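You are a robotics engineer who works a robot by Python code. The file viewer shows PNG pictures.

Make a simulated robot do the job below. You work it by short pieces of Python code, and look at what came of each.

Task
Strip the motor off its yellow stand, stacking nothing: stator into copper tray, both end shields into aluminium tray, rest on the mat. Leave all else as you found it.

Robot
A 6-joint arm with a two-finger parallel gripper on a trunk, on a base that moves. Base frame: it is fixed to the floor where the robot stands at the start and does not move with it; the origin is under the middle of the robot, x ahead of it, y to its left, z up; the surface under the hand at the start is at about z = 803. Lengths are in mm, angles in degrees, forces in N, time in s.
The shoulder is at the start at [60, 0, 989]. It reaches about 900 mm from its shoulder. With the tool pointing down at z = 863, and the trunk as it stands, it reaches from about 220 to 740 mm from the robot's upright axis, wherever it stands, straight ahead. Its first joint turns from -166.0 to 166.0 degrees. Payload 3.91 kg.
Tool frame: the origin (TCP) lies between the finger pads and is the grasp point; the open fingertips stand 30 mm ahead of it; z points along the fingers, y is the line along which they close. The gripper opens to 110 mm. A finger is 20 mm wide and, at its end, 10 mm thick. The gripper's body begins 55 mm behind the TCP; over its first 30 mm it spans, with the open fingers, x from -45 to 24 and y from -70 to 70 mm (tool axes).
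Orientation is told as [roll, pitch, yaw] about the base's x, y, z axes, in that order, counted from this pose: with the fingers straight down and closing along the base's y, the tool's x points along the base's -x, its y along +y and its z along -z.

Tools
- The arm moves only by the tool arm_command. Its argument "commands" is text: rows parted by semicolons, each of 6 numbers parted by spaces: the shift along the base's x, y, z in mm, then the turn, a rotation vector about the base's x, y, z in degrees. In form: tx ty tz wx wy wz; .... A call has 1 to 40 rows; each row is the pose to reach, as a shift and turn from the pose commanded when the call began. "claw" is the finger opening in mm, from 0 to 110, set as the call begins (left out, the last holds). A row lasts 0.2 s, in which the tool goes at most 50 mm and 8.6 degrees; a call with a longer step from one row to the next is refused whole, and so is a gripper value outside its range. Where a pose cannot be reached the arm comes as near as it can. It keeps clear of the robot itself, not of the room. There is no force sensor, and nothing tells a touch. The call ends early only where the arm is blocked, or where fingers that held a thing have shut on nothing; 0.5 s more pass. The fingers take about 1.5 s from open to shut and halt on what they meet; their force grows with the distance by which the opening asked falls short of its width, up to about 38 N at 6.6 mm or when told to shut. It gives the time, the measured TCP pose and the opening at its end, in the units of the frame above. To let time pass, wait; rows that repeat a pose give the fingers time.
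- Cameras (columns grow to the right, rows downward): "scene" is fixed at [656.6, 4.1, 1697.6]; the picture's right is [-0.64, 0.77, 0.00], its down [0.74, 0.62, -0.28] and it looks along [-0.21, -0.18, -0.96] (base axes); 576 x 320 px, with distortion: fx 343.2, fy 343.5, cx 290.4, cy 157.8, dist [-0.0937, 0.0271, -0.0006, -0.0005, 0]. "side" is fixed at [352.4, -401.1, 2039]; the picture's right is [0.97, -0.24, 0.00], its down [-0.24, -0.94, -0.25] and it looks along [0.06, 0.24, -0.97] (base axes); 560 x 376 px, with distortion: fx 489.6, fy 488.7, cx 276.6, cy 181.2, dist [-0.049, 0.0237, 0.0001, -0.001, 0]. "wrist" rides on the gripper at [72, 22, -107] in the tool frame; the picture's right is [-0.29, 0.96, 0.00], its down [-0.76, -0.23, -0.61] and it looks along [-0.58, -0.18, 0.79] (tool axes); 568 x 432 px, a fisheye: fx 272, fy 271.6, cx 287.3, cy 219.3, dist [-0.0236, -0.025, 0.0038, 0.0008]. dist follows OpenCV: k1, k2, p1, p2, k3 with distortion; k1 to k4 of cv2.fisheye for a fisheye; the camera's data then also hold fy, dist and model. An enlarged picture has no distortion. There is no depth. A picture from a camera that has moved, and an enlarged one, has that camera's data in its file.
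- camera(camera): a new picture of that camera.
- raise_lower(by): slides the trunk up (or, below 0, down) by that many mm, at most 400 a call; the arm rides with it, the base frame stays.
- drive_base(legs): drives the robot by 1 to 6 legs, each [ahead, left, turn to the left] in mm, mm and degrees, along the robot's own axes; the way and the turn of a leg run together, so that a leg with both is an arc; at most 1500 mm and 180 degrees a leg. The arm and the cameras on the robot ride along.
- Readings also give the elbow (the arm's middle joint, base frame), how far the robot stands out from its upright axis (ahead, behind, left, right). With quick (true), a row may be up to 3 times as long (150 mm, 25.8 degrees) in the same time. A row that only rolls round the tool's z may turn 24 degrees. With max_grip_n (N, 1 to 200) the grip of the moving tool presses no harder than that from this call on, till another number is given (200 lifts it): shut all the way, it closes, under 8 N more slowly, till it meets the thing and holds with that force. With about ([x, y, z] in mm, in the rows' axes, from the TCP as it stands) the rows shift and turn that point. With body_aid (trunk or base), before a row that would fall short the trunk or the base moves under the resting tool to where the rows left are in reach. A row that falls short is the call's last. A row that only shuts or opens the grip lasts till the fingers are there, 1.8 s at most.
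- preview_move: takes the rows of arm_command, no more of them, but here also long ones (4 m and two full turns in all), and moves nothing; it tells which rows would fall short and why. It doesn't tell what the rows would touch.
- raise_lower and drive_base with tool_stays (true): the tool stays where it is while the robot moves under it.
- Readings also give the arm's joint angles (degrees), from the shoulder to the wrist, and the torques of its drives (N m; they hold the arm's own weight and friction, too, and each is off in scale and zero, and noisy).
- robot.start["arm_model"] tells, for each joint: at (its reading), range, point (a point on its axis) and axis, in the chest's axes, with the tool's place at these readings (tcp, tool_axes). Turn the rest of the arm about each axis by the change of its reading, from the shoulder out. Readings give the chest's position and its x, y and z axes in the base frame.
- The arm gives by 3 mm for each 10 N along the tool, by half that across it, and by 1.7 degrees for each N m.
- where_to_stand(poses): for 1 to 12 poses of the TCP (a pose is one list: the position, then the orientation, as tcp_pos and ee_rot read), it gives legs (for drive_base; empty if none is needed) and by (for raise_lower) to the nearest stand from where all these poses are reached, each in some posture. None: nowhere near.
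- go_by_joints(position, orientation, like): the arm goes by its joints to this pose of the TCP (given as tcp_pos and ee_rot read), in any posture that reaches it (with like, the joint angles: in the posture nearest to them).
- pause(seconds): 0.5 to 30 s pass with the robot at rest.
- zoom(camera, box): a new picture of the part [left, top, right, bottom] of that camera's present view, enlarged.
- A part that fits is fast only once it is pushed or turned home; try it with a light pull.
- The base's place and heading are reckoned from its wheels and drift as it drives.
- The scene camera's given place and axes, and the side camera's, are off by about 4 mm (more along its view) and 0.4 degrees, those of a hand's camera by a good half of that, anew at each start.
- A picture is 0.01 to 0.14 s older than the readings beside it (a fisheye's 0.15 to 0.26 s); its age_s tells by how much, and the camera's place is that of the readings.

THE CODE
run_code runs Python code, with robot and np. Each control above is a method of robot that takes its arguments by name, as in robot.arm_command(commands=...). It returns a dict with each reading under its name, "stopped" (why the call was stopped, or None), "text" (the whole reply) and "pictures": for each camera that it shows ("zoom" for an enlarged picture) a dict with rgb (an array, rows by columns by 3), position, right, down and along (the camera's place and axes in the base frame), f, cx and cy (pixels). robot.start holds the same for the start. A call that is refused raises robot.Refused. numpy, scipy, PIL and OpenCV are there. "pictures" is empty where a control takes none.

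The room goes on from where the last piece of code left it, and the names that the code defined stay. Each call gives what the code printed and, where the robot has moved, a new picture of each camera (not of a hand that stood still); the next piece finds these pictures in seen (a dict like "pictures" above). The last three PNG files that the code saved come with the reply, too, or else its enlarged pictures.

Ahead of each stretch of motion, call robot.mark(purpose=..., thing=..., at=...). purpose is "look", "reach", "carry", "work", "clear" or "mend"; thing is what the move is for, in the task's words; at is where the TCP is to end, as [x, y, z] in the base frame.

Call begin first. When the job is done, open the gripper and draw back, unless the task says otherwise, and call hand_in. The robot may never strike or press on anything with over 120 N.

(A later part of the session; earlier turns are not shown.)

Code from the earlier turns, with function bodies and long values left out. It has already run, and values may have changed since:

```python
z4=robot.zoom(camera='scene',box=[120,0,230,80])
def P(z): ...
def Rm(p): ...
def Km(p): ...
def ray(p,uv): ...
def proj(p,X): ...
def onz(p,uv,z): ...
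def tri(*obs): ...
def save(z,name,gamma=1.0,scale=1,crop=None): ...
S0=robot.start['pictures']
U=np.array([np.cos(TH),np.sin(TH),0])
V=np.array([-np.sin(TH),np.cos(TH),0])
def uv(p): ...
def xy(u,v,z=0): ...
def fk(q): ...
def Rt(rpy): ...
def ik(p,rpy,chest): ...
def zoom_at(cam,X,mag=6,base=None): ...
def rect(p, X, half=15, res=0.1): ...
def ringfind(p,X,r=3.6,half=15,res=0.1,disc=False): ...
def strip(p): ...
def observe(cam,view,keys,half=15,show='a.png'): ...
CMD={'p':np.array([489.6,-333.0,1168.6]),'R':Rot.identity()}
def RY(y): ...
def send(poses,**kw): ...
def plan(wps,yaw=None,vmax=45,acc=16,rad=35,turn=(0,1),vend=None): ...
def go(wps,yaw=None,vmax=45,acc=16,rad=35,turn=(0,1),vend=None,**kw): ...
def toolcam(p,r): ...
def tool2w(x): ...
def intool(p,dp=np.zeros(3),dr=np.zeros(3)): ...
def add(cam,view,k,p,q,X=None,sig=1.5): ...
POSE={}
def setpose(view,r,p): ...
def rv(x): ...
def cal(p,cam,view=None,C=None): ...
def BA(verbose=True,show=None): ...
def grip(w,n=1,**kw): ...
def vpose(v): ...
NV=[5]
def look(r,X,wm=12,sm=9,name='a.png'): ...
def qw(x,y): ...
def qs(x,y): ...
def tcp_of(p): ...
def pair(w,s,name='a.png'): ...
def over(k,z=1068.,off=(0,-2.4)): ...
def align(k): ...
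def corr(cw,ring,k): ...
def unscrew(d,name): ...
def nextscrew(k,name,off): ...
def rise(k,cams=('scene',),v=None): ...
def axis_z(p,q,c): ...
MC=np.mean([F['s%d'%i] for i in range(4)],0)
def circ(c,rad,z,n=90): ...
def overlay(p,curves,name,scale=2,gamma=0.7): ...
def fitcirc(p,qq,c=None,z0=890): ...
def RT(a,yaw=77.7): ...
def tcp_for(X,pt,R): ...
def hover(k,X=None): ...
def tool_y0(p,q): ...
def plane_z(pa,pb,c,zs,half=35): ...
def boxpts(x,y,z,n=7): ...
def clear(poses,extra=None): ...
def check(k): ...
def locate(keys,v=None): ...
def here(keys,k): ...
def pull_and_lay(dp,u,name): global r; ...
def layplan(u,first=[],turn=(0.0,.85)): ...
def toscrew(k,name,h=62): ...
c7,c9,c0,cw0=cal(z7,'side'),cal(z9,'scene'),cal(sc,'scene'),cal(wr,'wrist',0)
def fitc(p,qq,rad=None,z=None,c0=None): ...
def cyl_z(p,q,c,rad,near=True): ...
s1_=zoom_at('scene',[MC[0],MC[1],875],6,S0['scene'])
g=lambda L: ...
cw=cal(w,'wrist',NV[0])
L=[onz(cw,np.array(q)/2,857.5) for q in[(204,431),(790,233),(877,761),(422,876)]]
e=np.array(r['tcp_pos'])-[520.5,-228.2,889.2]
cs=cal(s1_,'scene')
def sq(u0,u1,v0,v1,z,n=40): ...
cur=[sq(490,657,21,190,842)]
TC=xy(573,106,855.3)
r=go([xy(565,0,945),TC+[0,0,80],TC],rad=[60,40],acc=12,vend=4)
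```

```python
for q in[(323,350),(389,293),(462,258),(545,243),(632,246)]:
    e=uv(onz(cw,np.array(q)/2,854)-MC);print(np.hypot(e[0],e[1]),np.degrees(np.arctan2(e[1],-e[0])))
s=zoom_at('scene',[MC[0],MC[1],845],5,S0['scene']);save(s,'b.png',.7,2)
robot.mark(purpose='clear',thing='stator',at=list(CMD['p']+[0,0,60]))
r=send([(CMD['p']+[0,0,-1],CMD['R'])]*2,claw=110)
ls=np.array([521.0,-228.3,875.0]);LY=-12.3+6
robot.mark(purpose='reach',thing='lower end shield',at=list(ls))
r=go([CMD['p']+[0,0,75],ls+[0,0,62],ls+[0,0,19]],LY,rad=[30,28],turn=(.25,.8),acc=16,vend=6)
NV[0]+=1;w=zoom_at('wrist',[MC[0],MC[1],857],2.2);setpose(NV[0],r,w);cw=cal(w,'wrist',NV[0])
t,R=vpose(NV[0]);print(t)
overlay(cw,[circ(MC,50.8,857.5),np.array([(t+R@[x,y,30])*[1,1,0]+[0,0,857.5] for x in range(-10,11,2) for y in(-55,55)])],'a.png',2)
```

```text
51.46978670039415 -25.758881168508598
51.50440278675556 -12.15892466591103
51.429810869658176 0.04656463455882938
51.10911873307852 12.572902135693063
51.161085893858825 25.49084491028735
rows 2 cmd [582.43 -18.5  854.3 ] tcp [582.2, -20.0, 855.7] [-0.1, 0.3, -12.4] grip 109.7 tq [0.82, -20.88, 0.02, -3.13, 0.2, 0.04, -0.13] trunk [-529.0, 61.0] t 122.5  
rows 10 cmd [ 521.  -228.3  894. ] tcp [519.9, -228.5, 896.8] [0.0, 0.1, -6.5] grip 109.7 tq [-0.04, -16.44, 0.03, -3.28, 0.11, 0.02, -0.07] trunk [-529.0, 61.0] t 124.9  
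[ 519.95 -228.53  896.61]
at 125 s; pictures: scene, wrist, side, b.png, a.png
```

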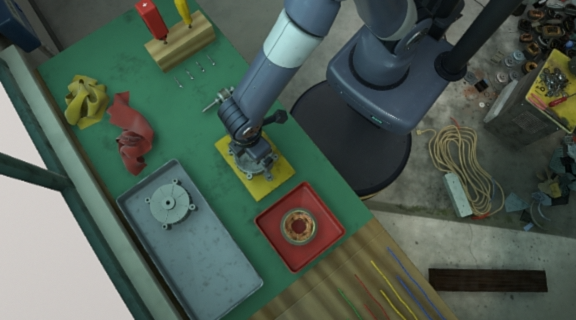

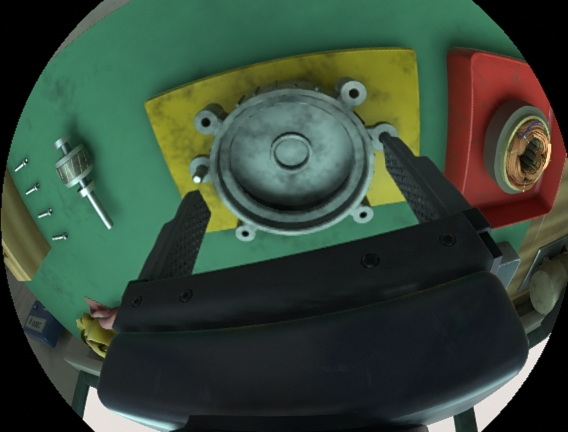

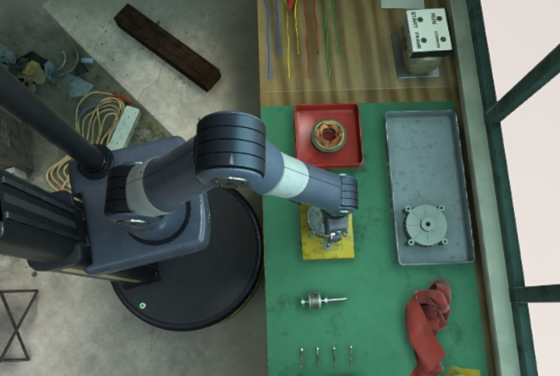

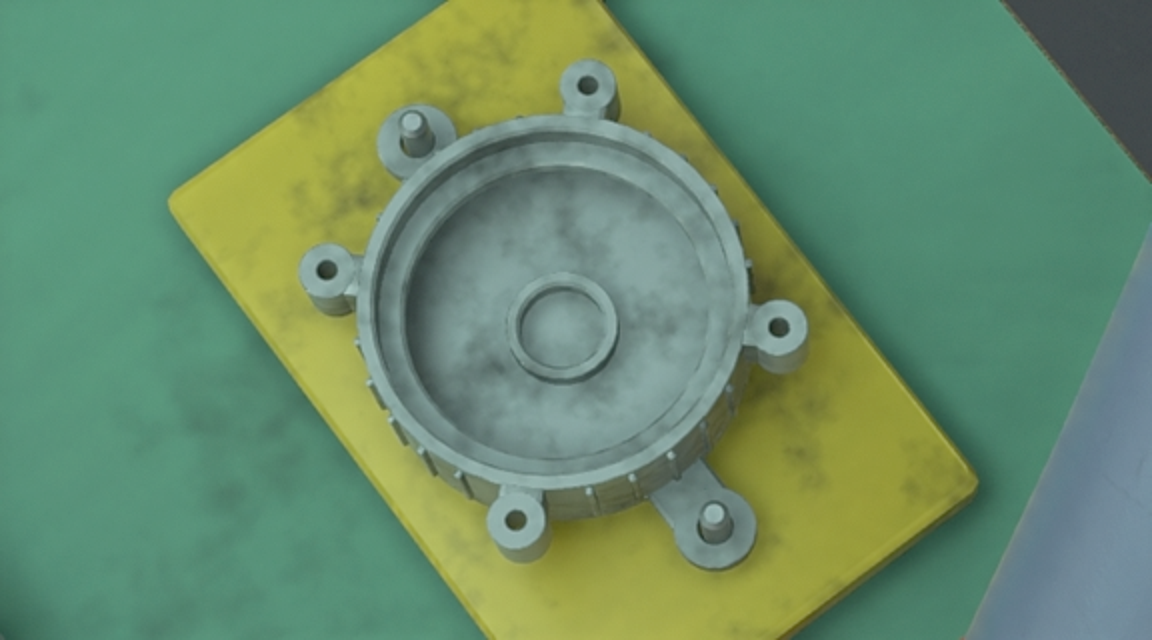

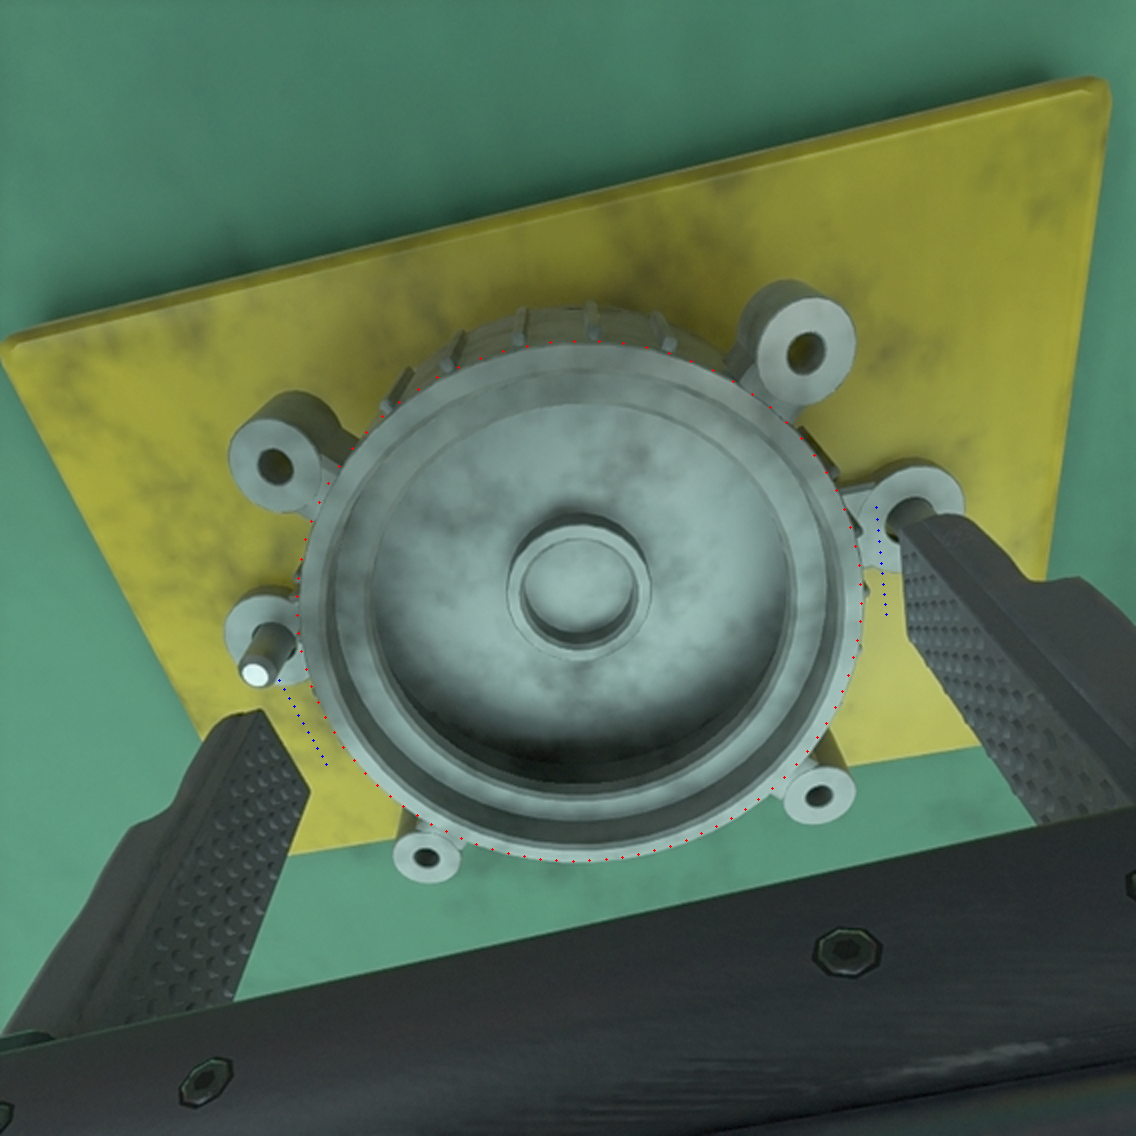

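```python
r=go([ls+[0.6,0.5,11],ls+[0.6,0.5,0]],vmax=8,acc=6,vend=4,rad=3)
assert abs(r['tcp_pos'][2]-876.5)<2.5
r=grip(0)
assert 97<r['grip_width']<106
LS0=CMD['p'].copy();T2=xy(800,42,860)
robot.mark(purpose='carry',thing='lower end shield',at=list(T2))
r=go([LS0+[0,0,36]],vmax=14,acc=4,vend=14)
s=zoom_at('scene',[MC[0],MC[1],860],5,S0['scene']);save(s,'b.png',.7,2)
pp=plan([LS0+[0,0,62]+25*U+16*V,T2+[0,0,75],T2],rad=[20,40],acc=14,vend=4);print(send(pp,preview=True)['text'],np.array([uv(p) for p,_ in pp]))
```

```text
rows 4 cmd [ 521.6 -227.8  875. ] tcp [520.7, -228.9, 877.0] [0.0, 0.1, -6.5] grip 109.7 tq [0.74, -17.69, 0.02, -2.62, 0.22, 0.03, -0.13] trunk [-529.0, 61.0] t 126.0  
rows 1 cmd [ 521.6 -227.8  875. ] tcp [521.6, -228.0, 876.9] [0.1, 0.2, -6.5] grip 101.1 tq [1.4, -18.22, -0.04, -3.24, -0.07, 0.15, -0.12] trunk [-529.0, 61.0] t 127.1  
rows 4 cmd [ 521.6 -227.8  911. ] tcp [521.7, -226.4, 913.6] [0.0, 0.2, -6.5] grip 101.1 tq [0.26, -17.67, -0.03, -3.61, 0.12, 0.02, -0.08] trunk [-529.0, 61.0] t 129.1  
every row is in reach [[ 566.82 -105.91  920.01]
 [ 586.15  -93.57  934.44]
 [ 620.58  -71.73  936.65]
 [ 657.69  -48.21  936.31]
 [ 694.8   -24.68  935.97]
 [ 731.92   -1.16  935.63]
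 [ 768.2    21.85  935.18]
 [ 794.18   38.31  921.17]
 [ 799.99   42.    895.15]
 [ 800.     42.    875.62]
 [ 800.     42.    863.91]
 [ 800.     42.    860.  ]]
at 129 s; pictures: scene, wrist, side, b.png
```

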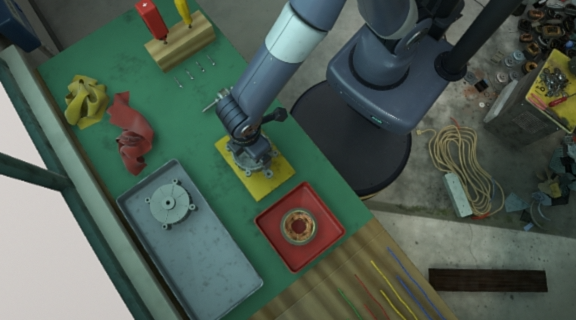

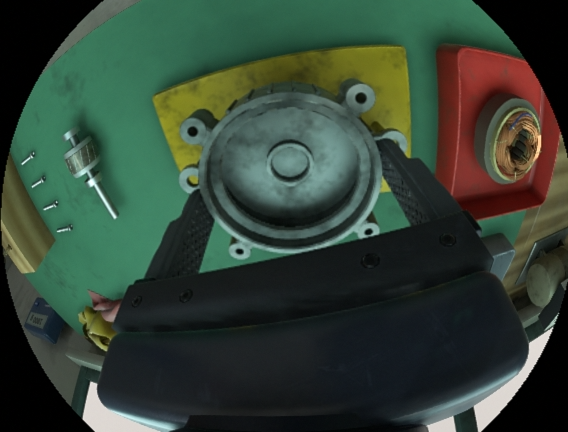

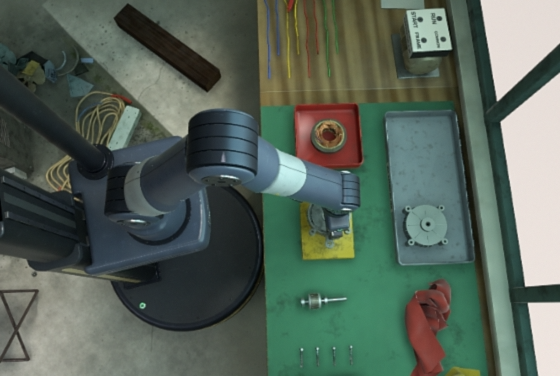

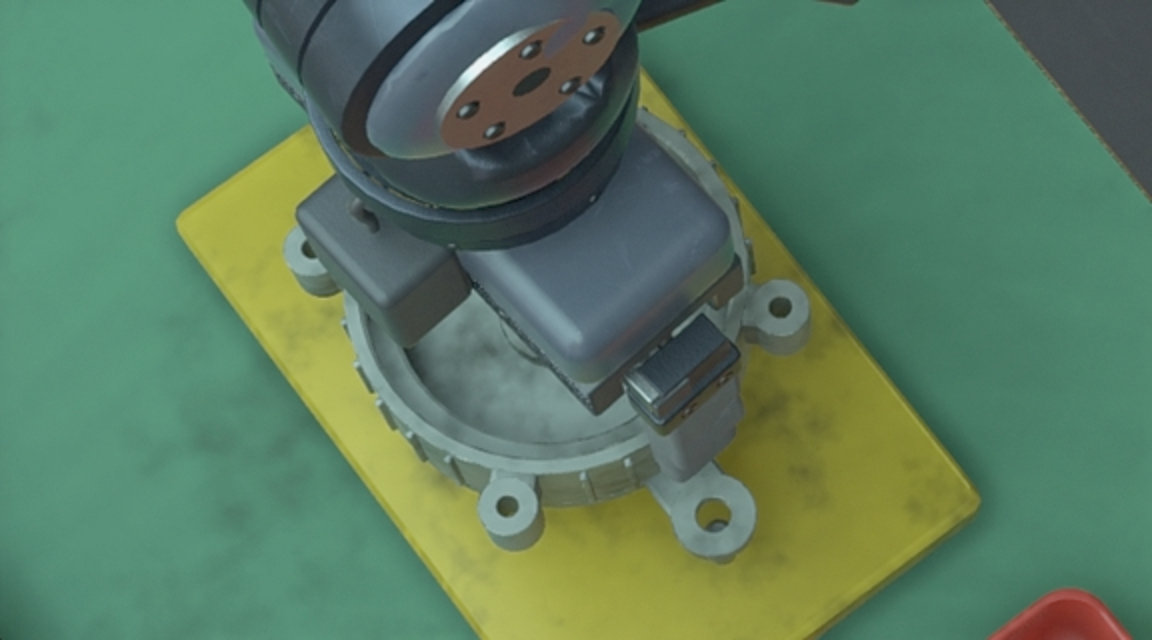

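```python
r=go([LS0+[0,0,62]+25*U+16*V,T2+[0,0,75],T2+[0,0,18]],rad=[20,40],acc=14,vend=9)
s=zoom_at('scene',[MC[0],MC[1],825],4,S0['scene']);save(s,'b.png',.7,1.5)
```

```text
rows 11 cmd [ 790.58 -129.39  878.  ] tcp [791.5, -130.0, 878.1] [0.0, 0.2, -6.5] grip 101.1 tq [-0.09, -29.26, 0.05, -7.12, 0.24, 0.2, -0.06] trunk [-529.0, 61.0] t 131.8
at 132 s; pictures: scene, wrist, side, b.png
```

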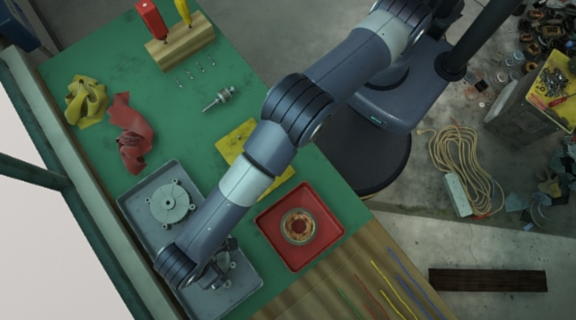

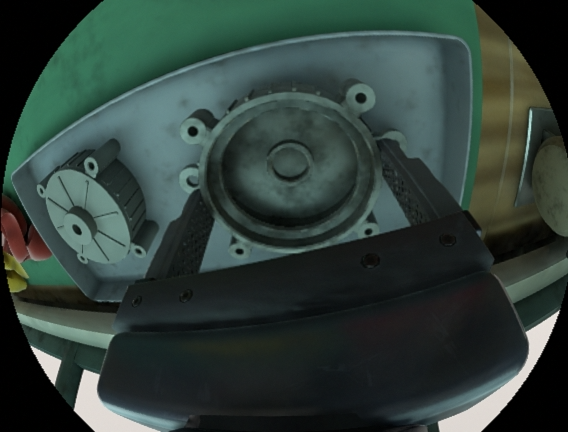

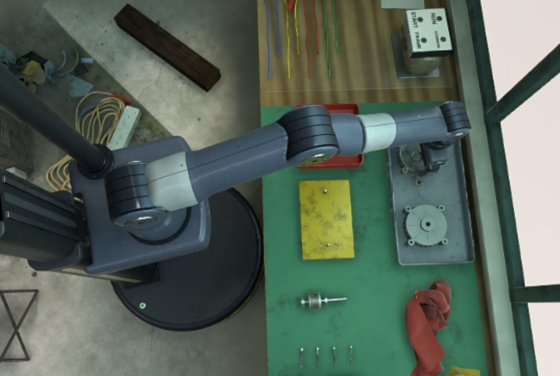

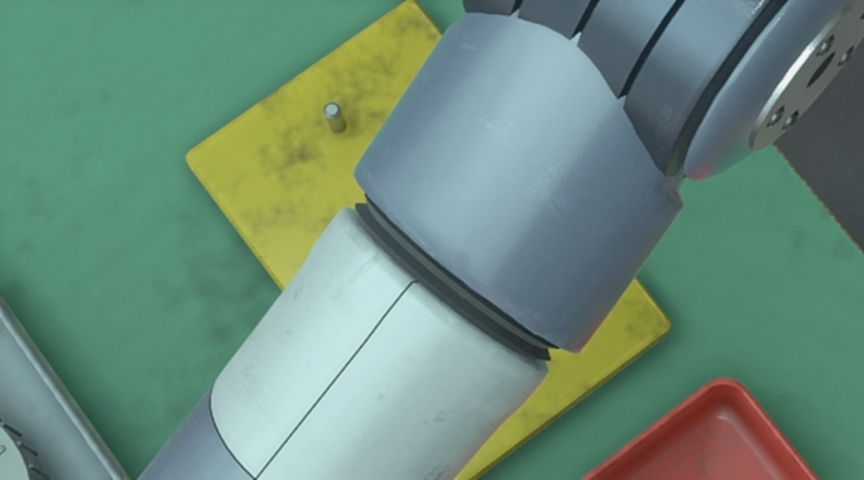

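```python
r=go([T2+[0,0,0.8]],vmax=9,acc=8,vend=3)
assert r['tcp_pos'][2]<868
end=xy(620,-40,1040)
robot.mark(purpose='clear',thing='lower end shield',at=list(end))
r=grip(110)
wa=P(robot.zoom(camera='wrist',box=[160,40,420,300]));save(wa,'a.png',.7,1.3)
p0=CMD['p'].copy();lift=[(p0+[0,0,z],CMD['R']) for z in(6,18,36)]
CMD['p']=lift[-1][0];pp=plan([p0+[0,0,110],end],rad=55,acc=24,vend=12);CMD['p']=p0
r=send(lift+pp)
```

```text
rows 3 cmd [ 790.58 -129.39  860.8 ] tcp [790.1, -129.1, 861.7] [0.0, 0.2, -6.5] grip 101.1 tq [0.59, -27.41, 0.14, -6.31, 0.04, 0.05, -0.03] trunk [-529.0, 61.0] t 132.8  
rows 1 cmd [ 790.58 -129.39  860.8 ] tcp [790.3, -129.4, 860.9] [0.0, 0.4, -6.4] grip 110.1 tq [0.54, -28.07, -0.12, -5.88, 0.2, 0.12, -0.1] trunk [-529.0, 61.0] t 133.7  
rows 11 cmd [ 597.25 -171.16 1040.  ] tcp [595.3, -172.1, 1040.3] [0.0, 0.3, -6.4] grip 110.1 tq [0.07, -17.12, -0.09, -5.73, 0.11, 0.2, -0.07] trunk [-529.0, 61.0] t 136.4
at 136 s; pictures: scene, wrist, side, a.png
```

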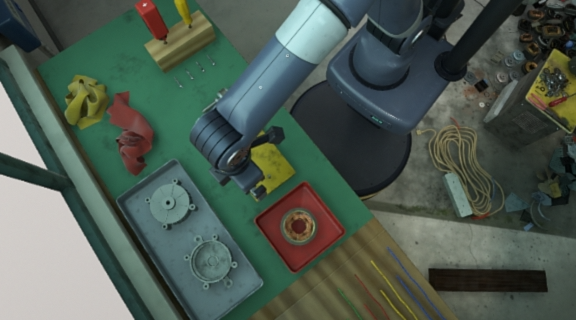

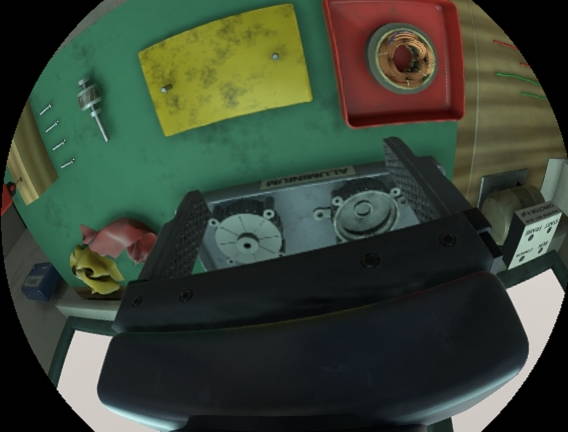

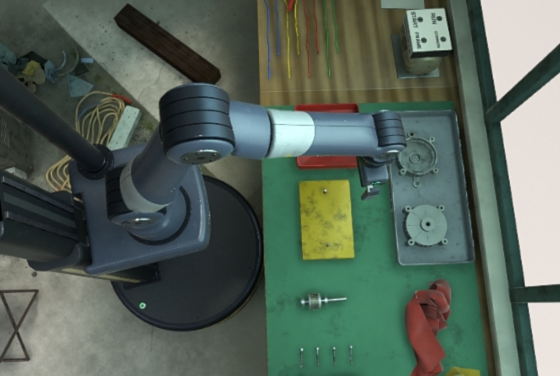

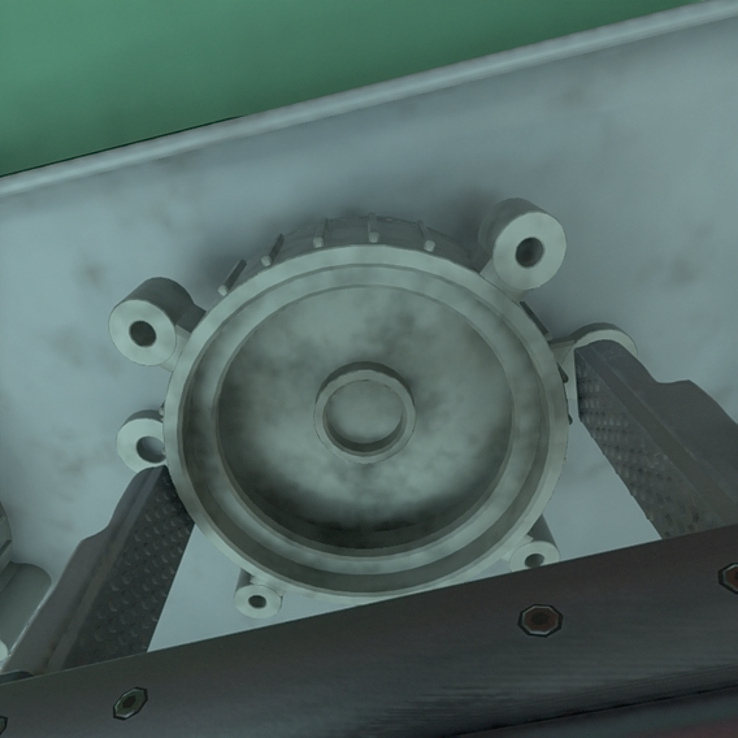

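```python
a=P(robot.zoom(camera='scene',box=[120,0,230,80]));b=P(robot.zoom(camera='scene',box=[100,150,360,320]));c=P(robot.zoom(camera='side',box=[260,170,490,376]))
save(np.hstack([P(z4)['rgb'],a['rgb']]),'a.png',.8,1.3);save(b,'b.png',.8,1.8);save(c,'c.png',.8,1.8)
```

```text
at 136 s; pictures: a.png, b.png, c.png
```

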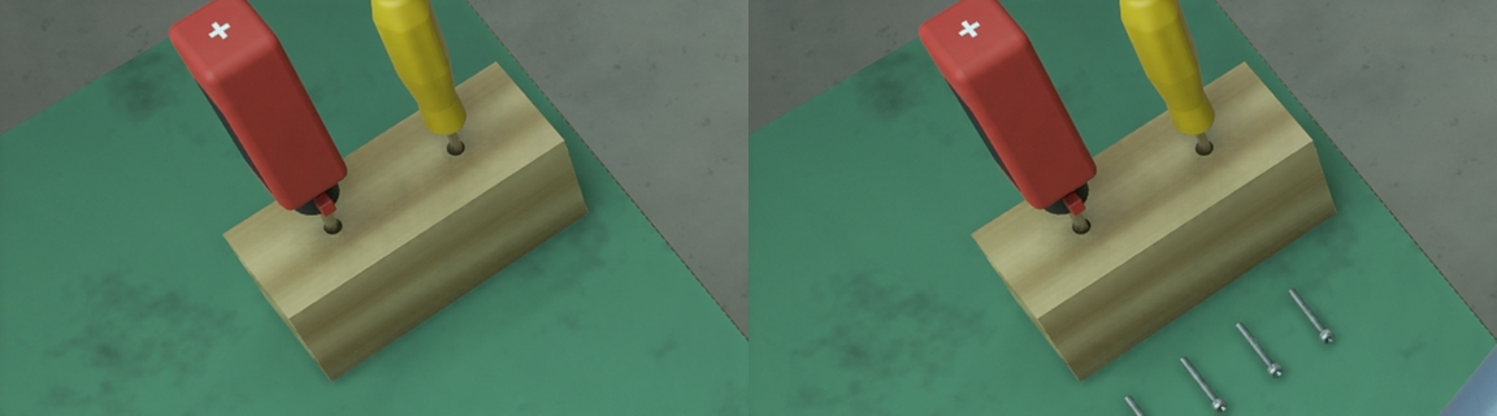

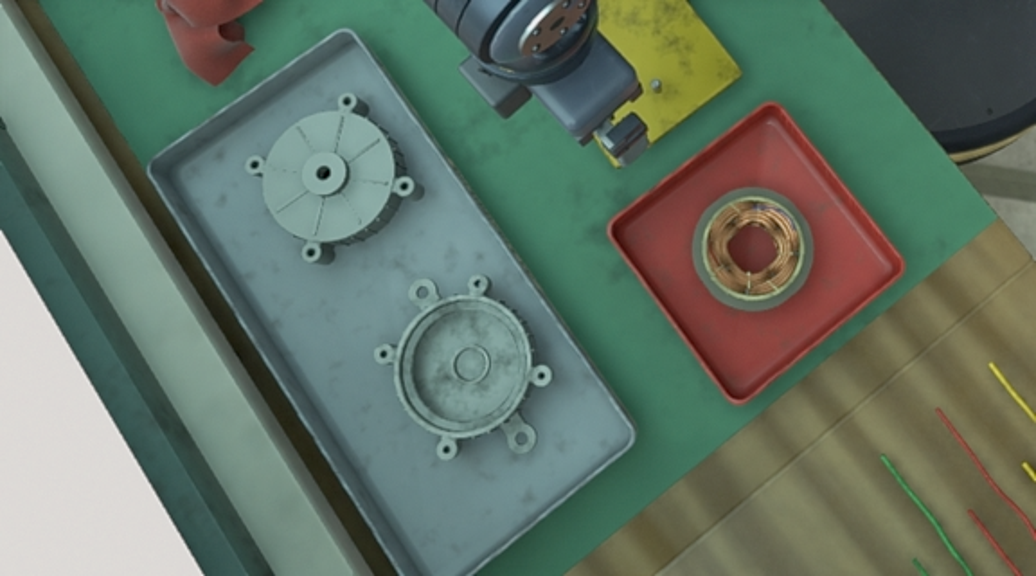

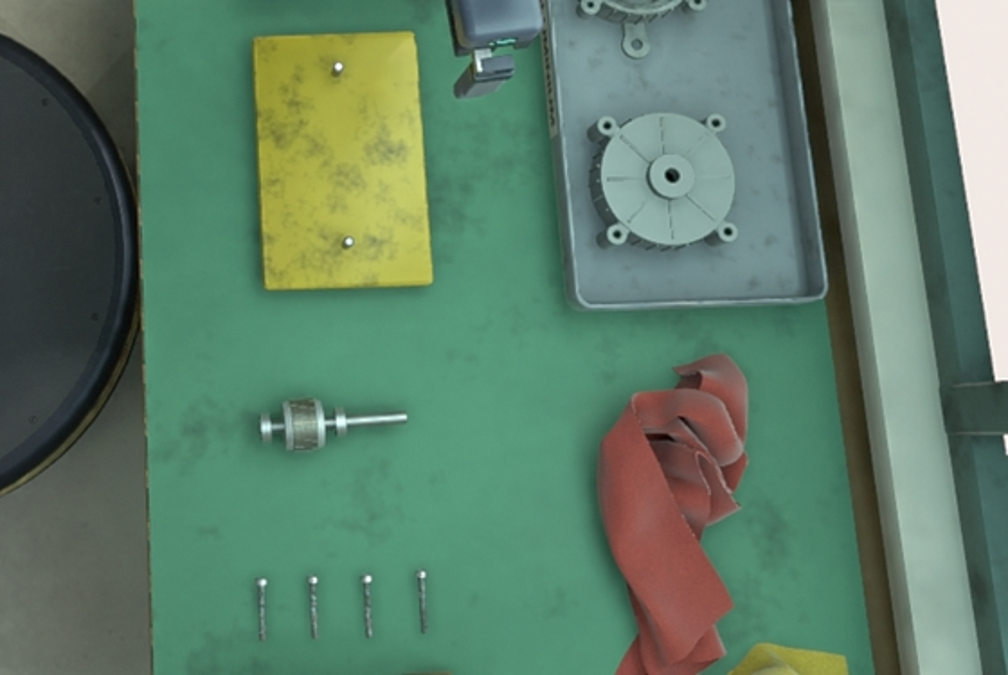

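Request:
hand_in()

```text
Handed in.
```

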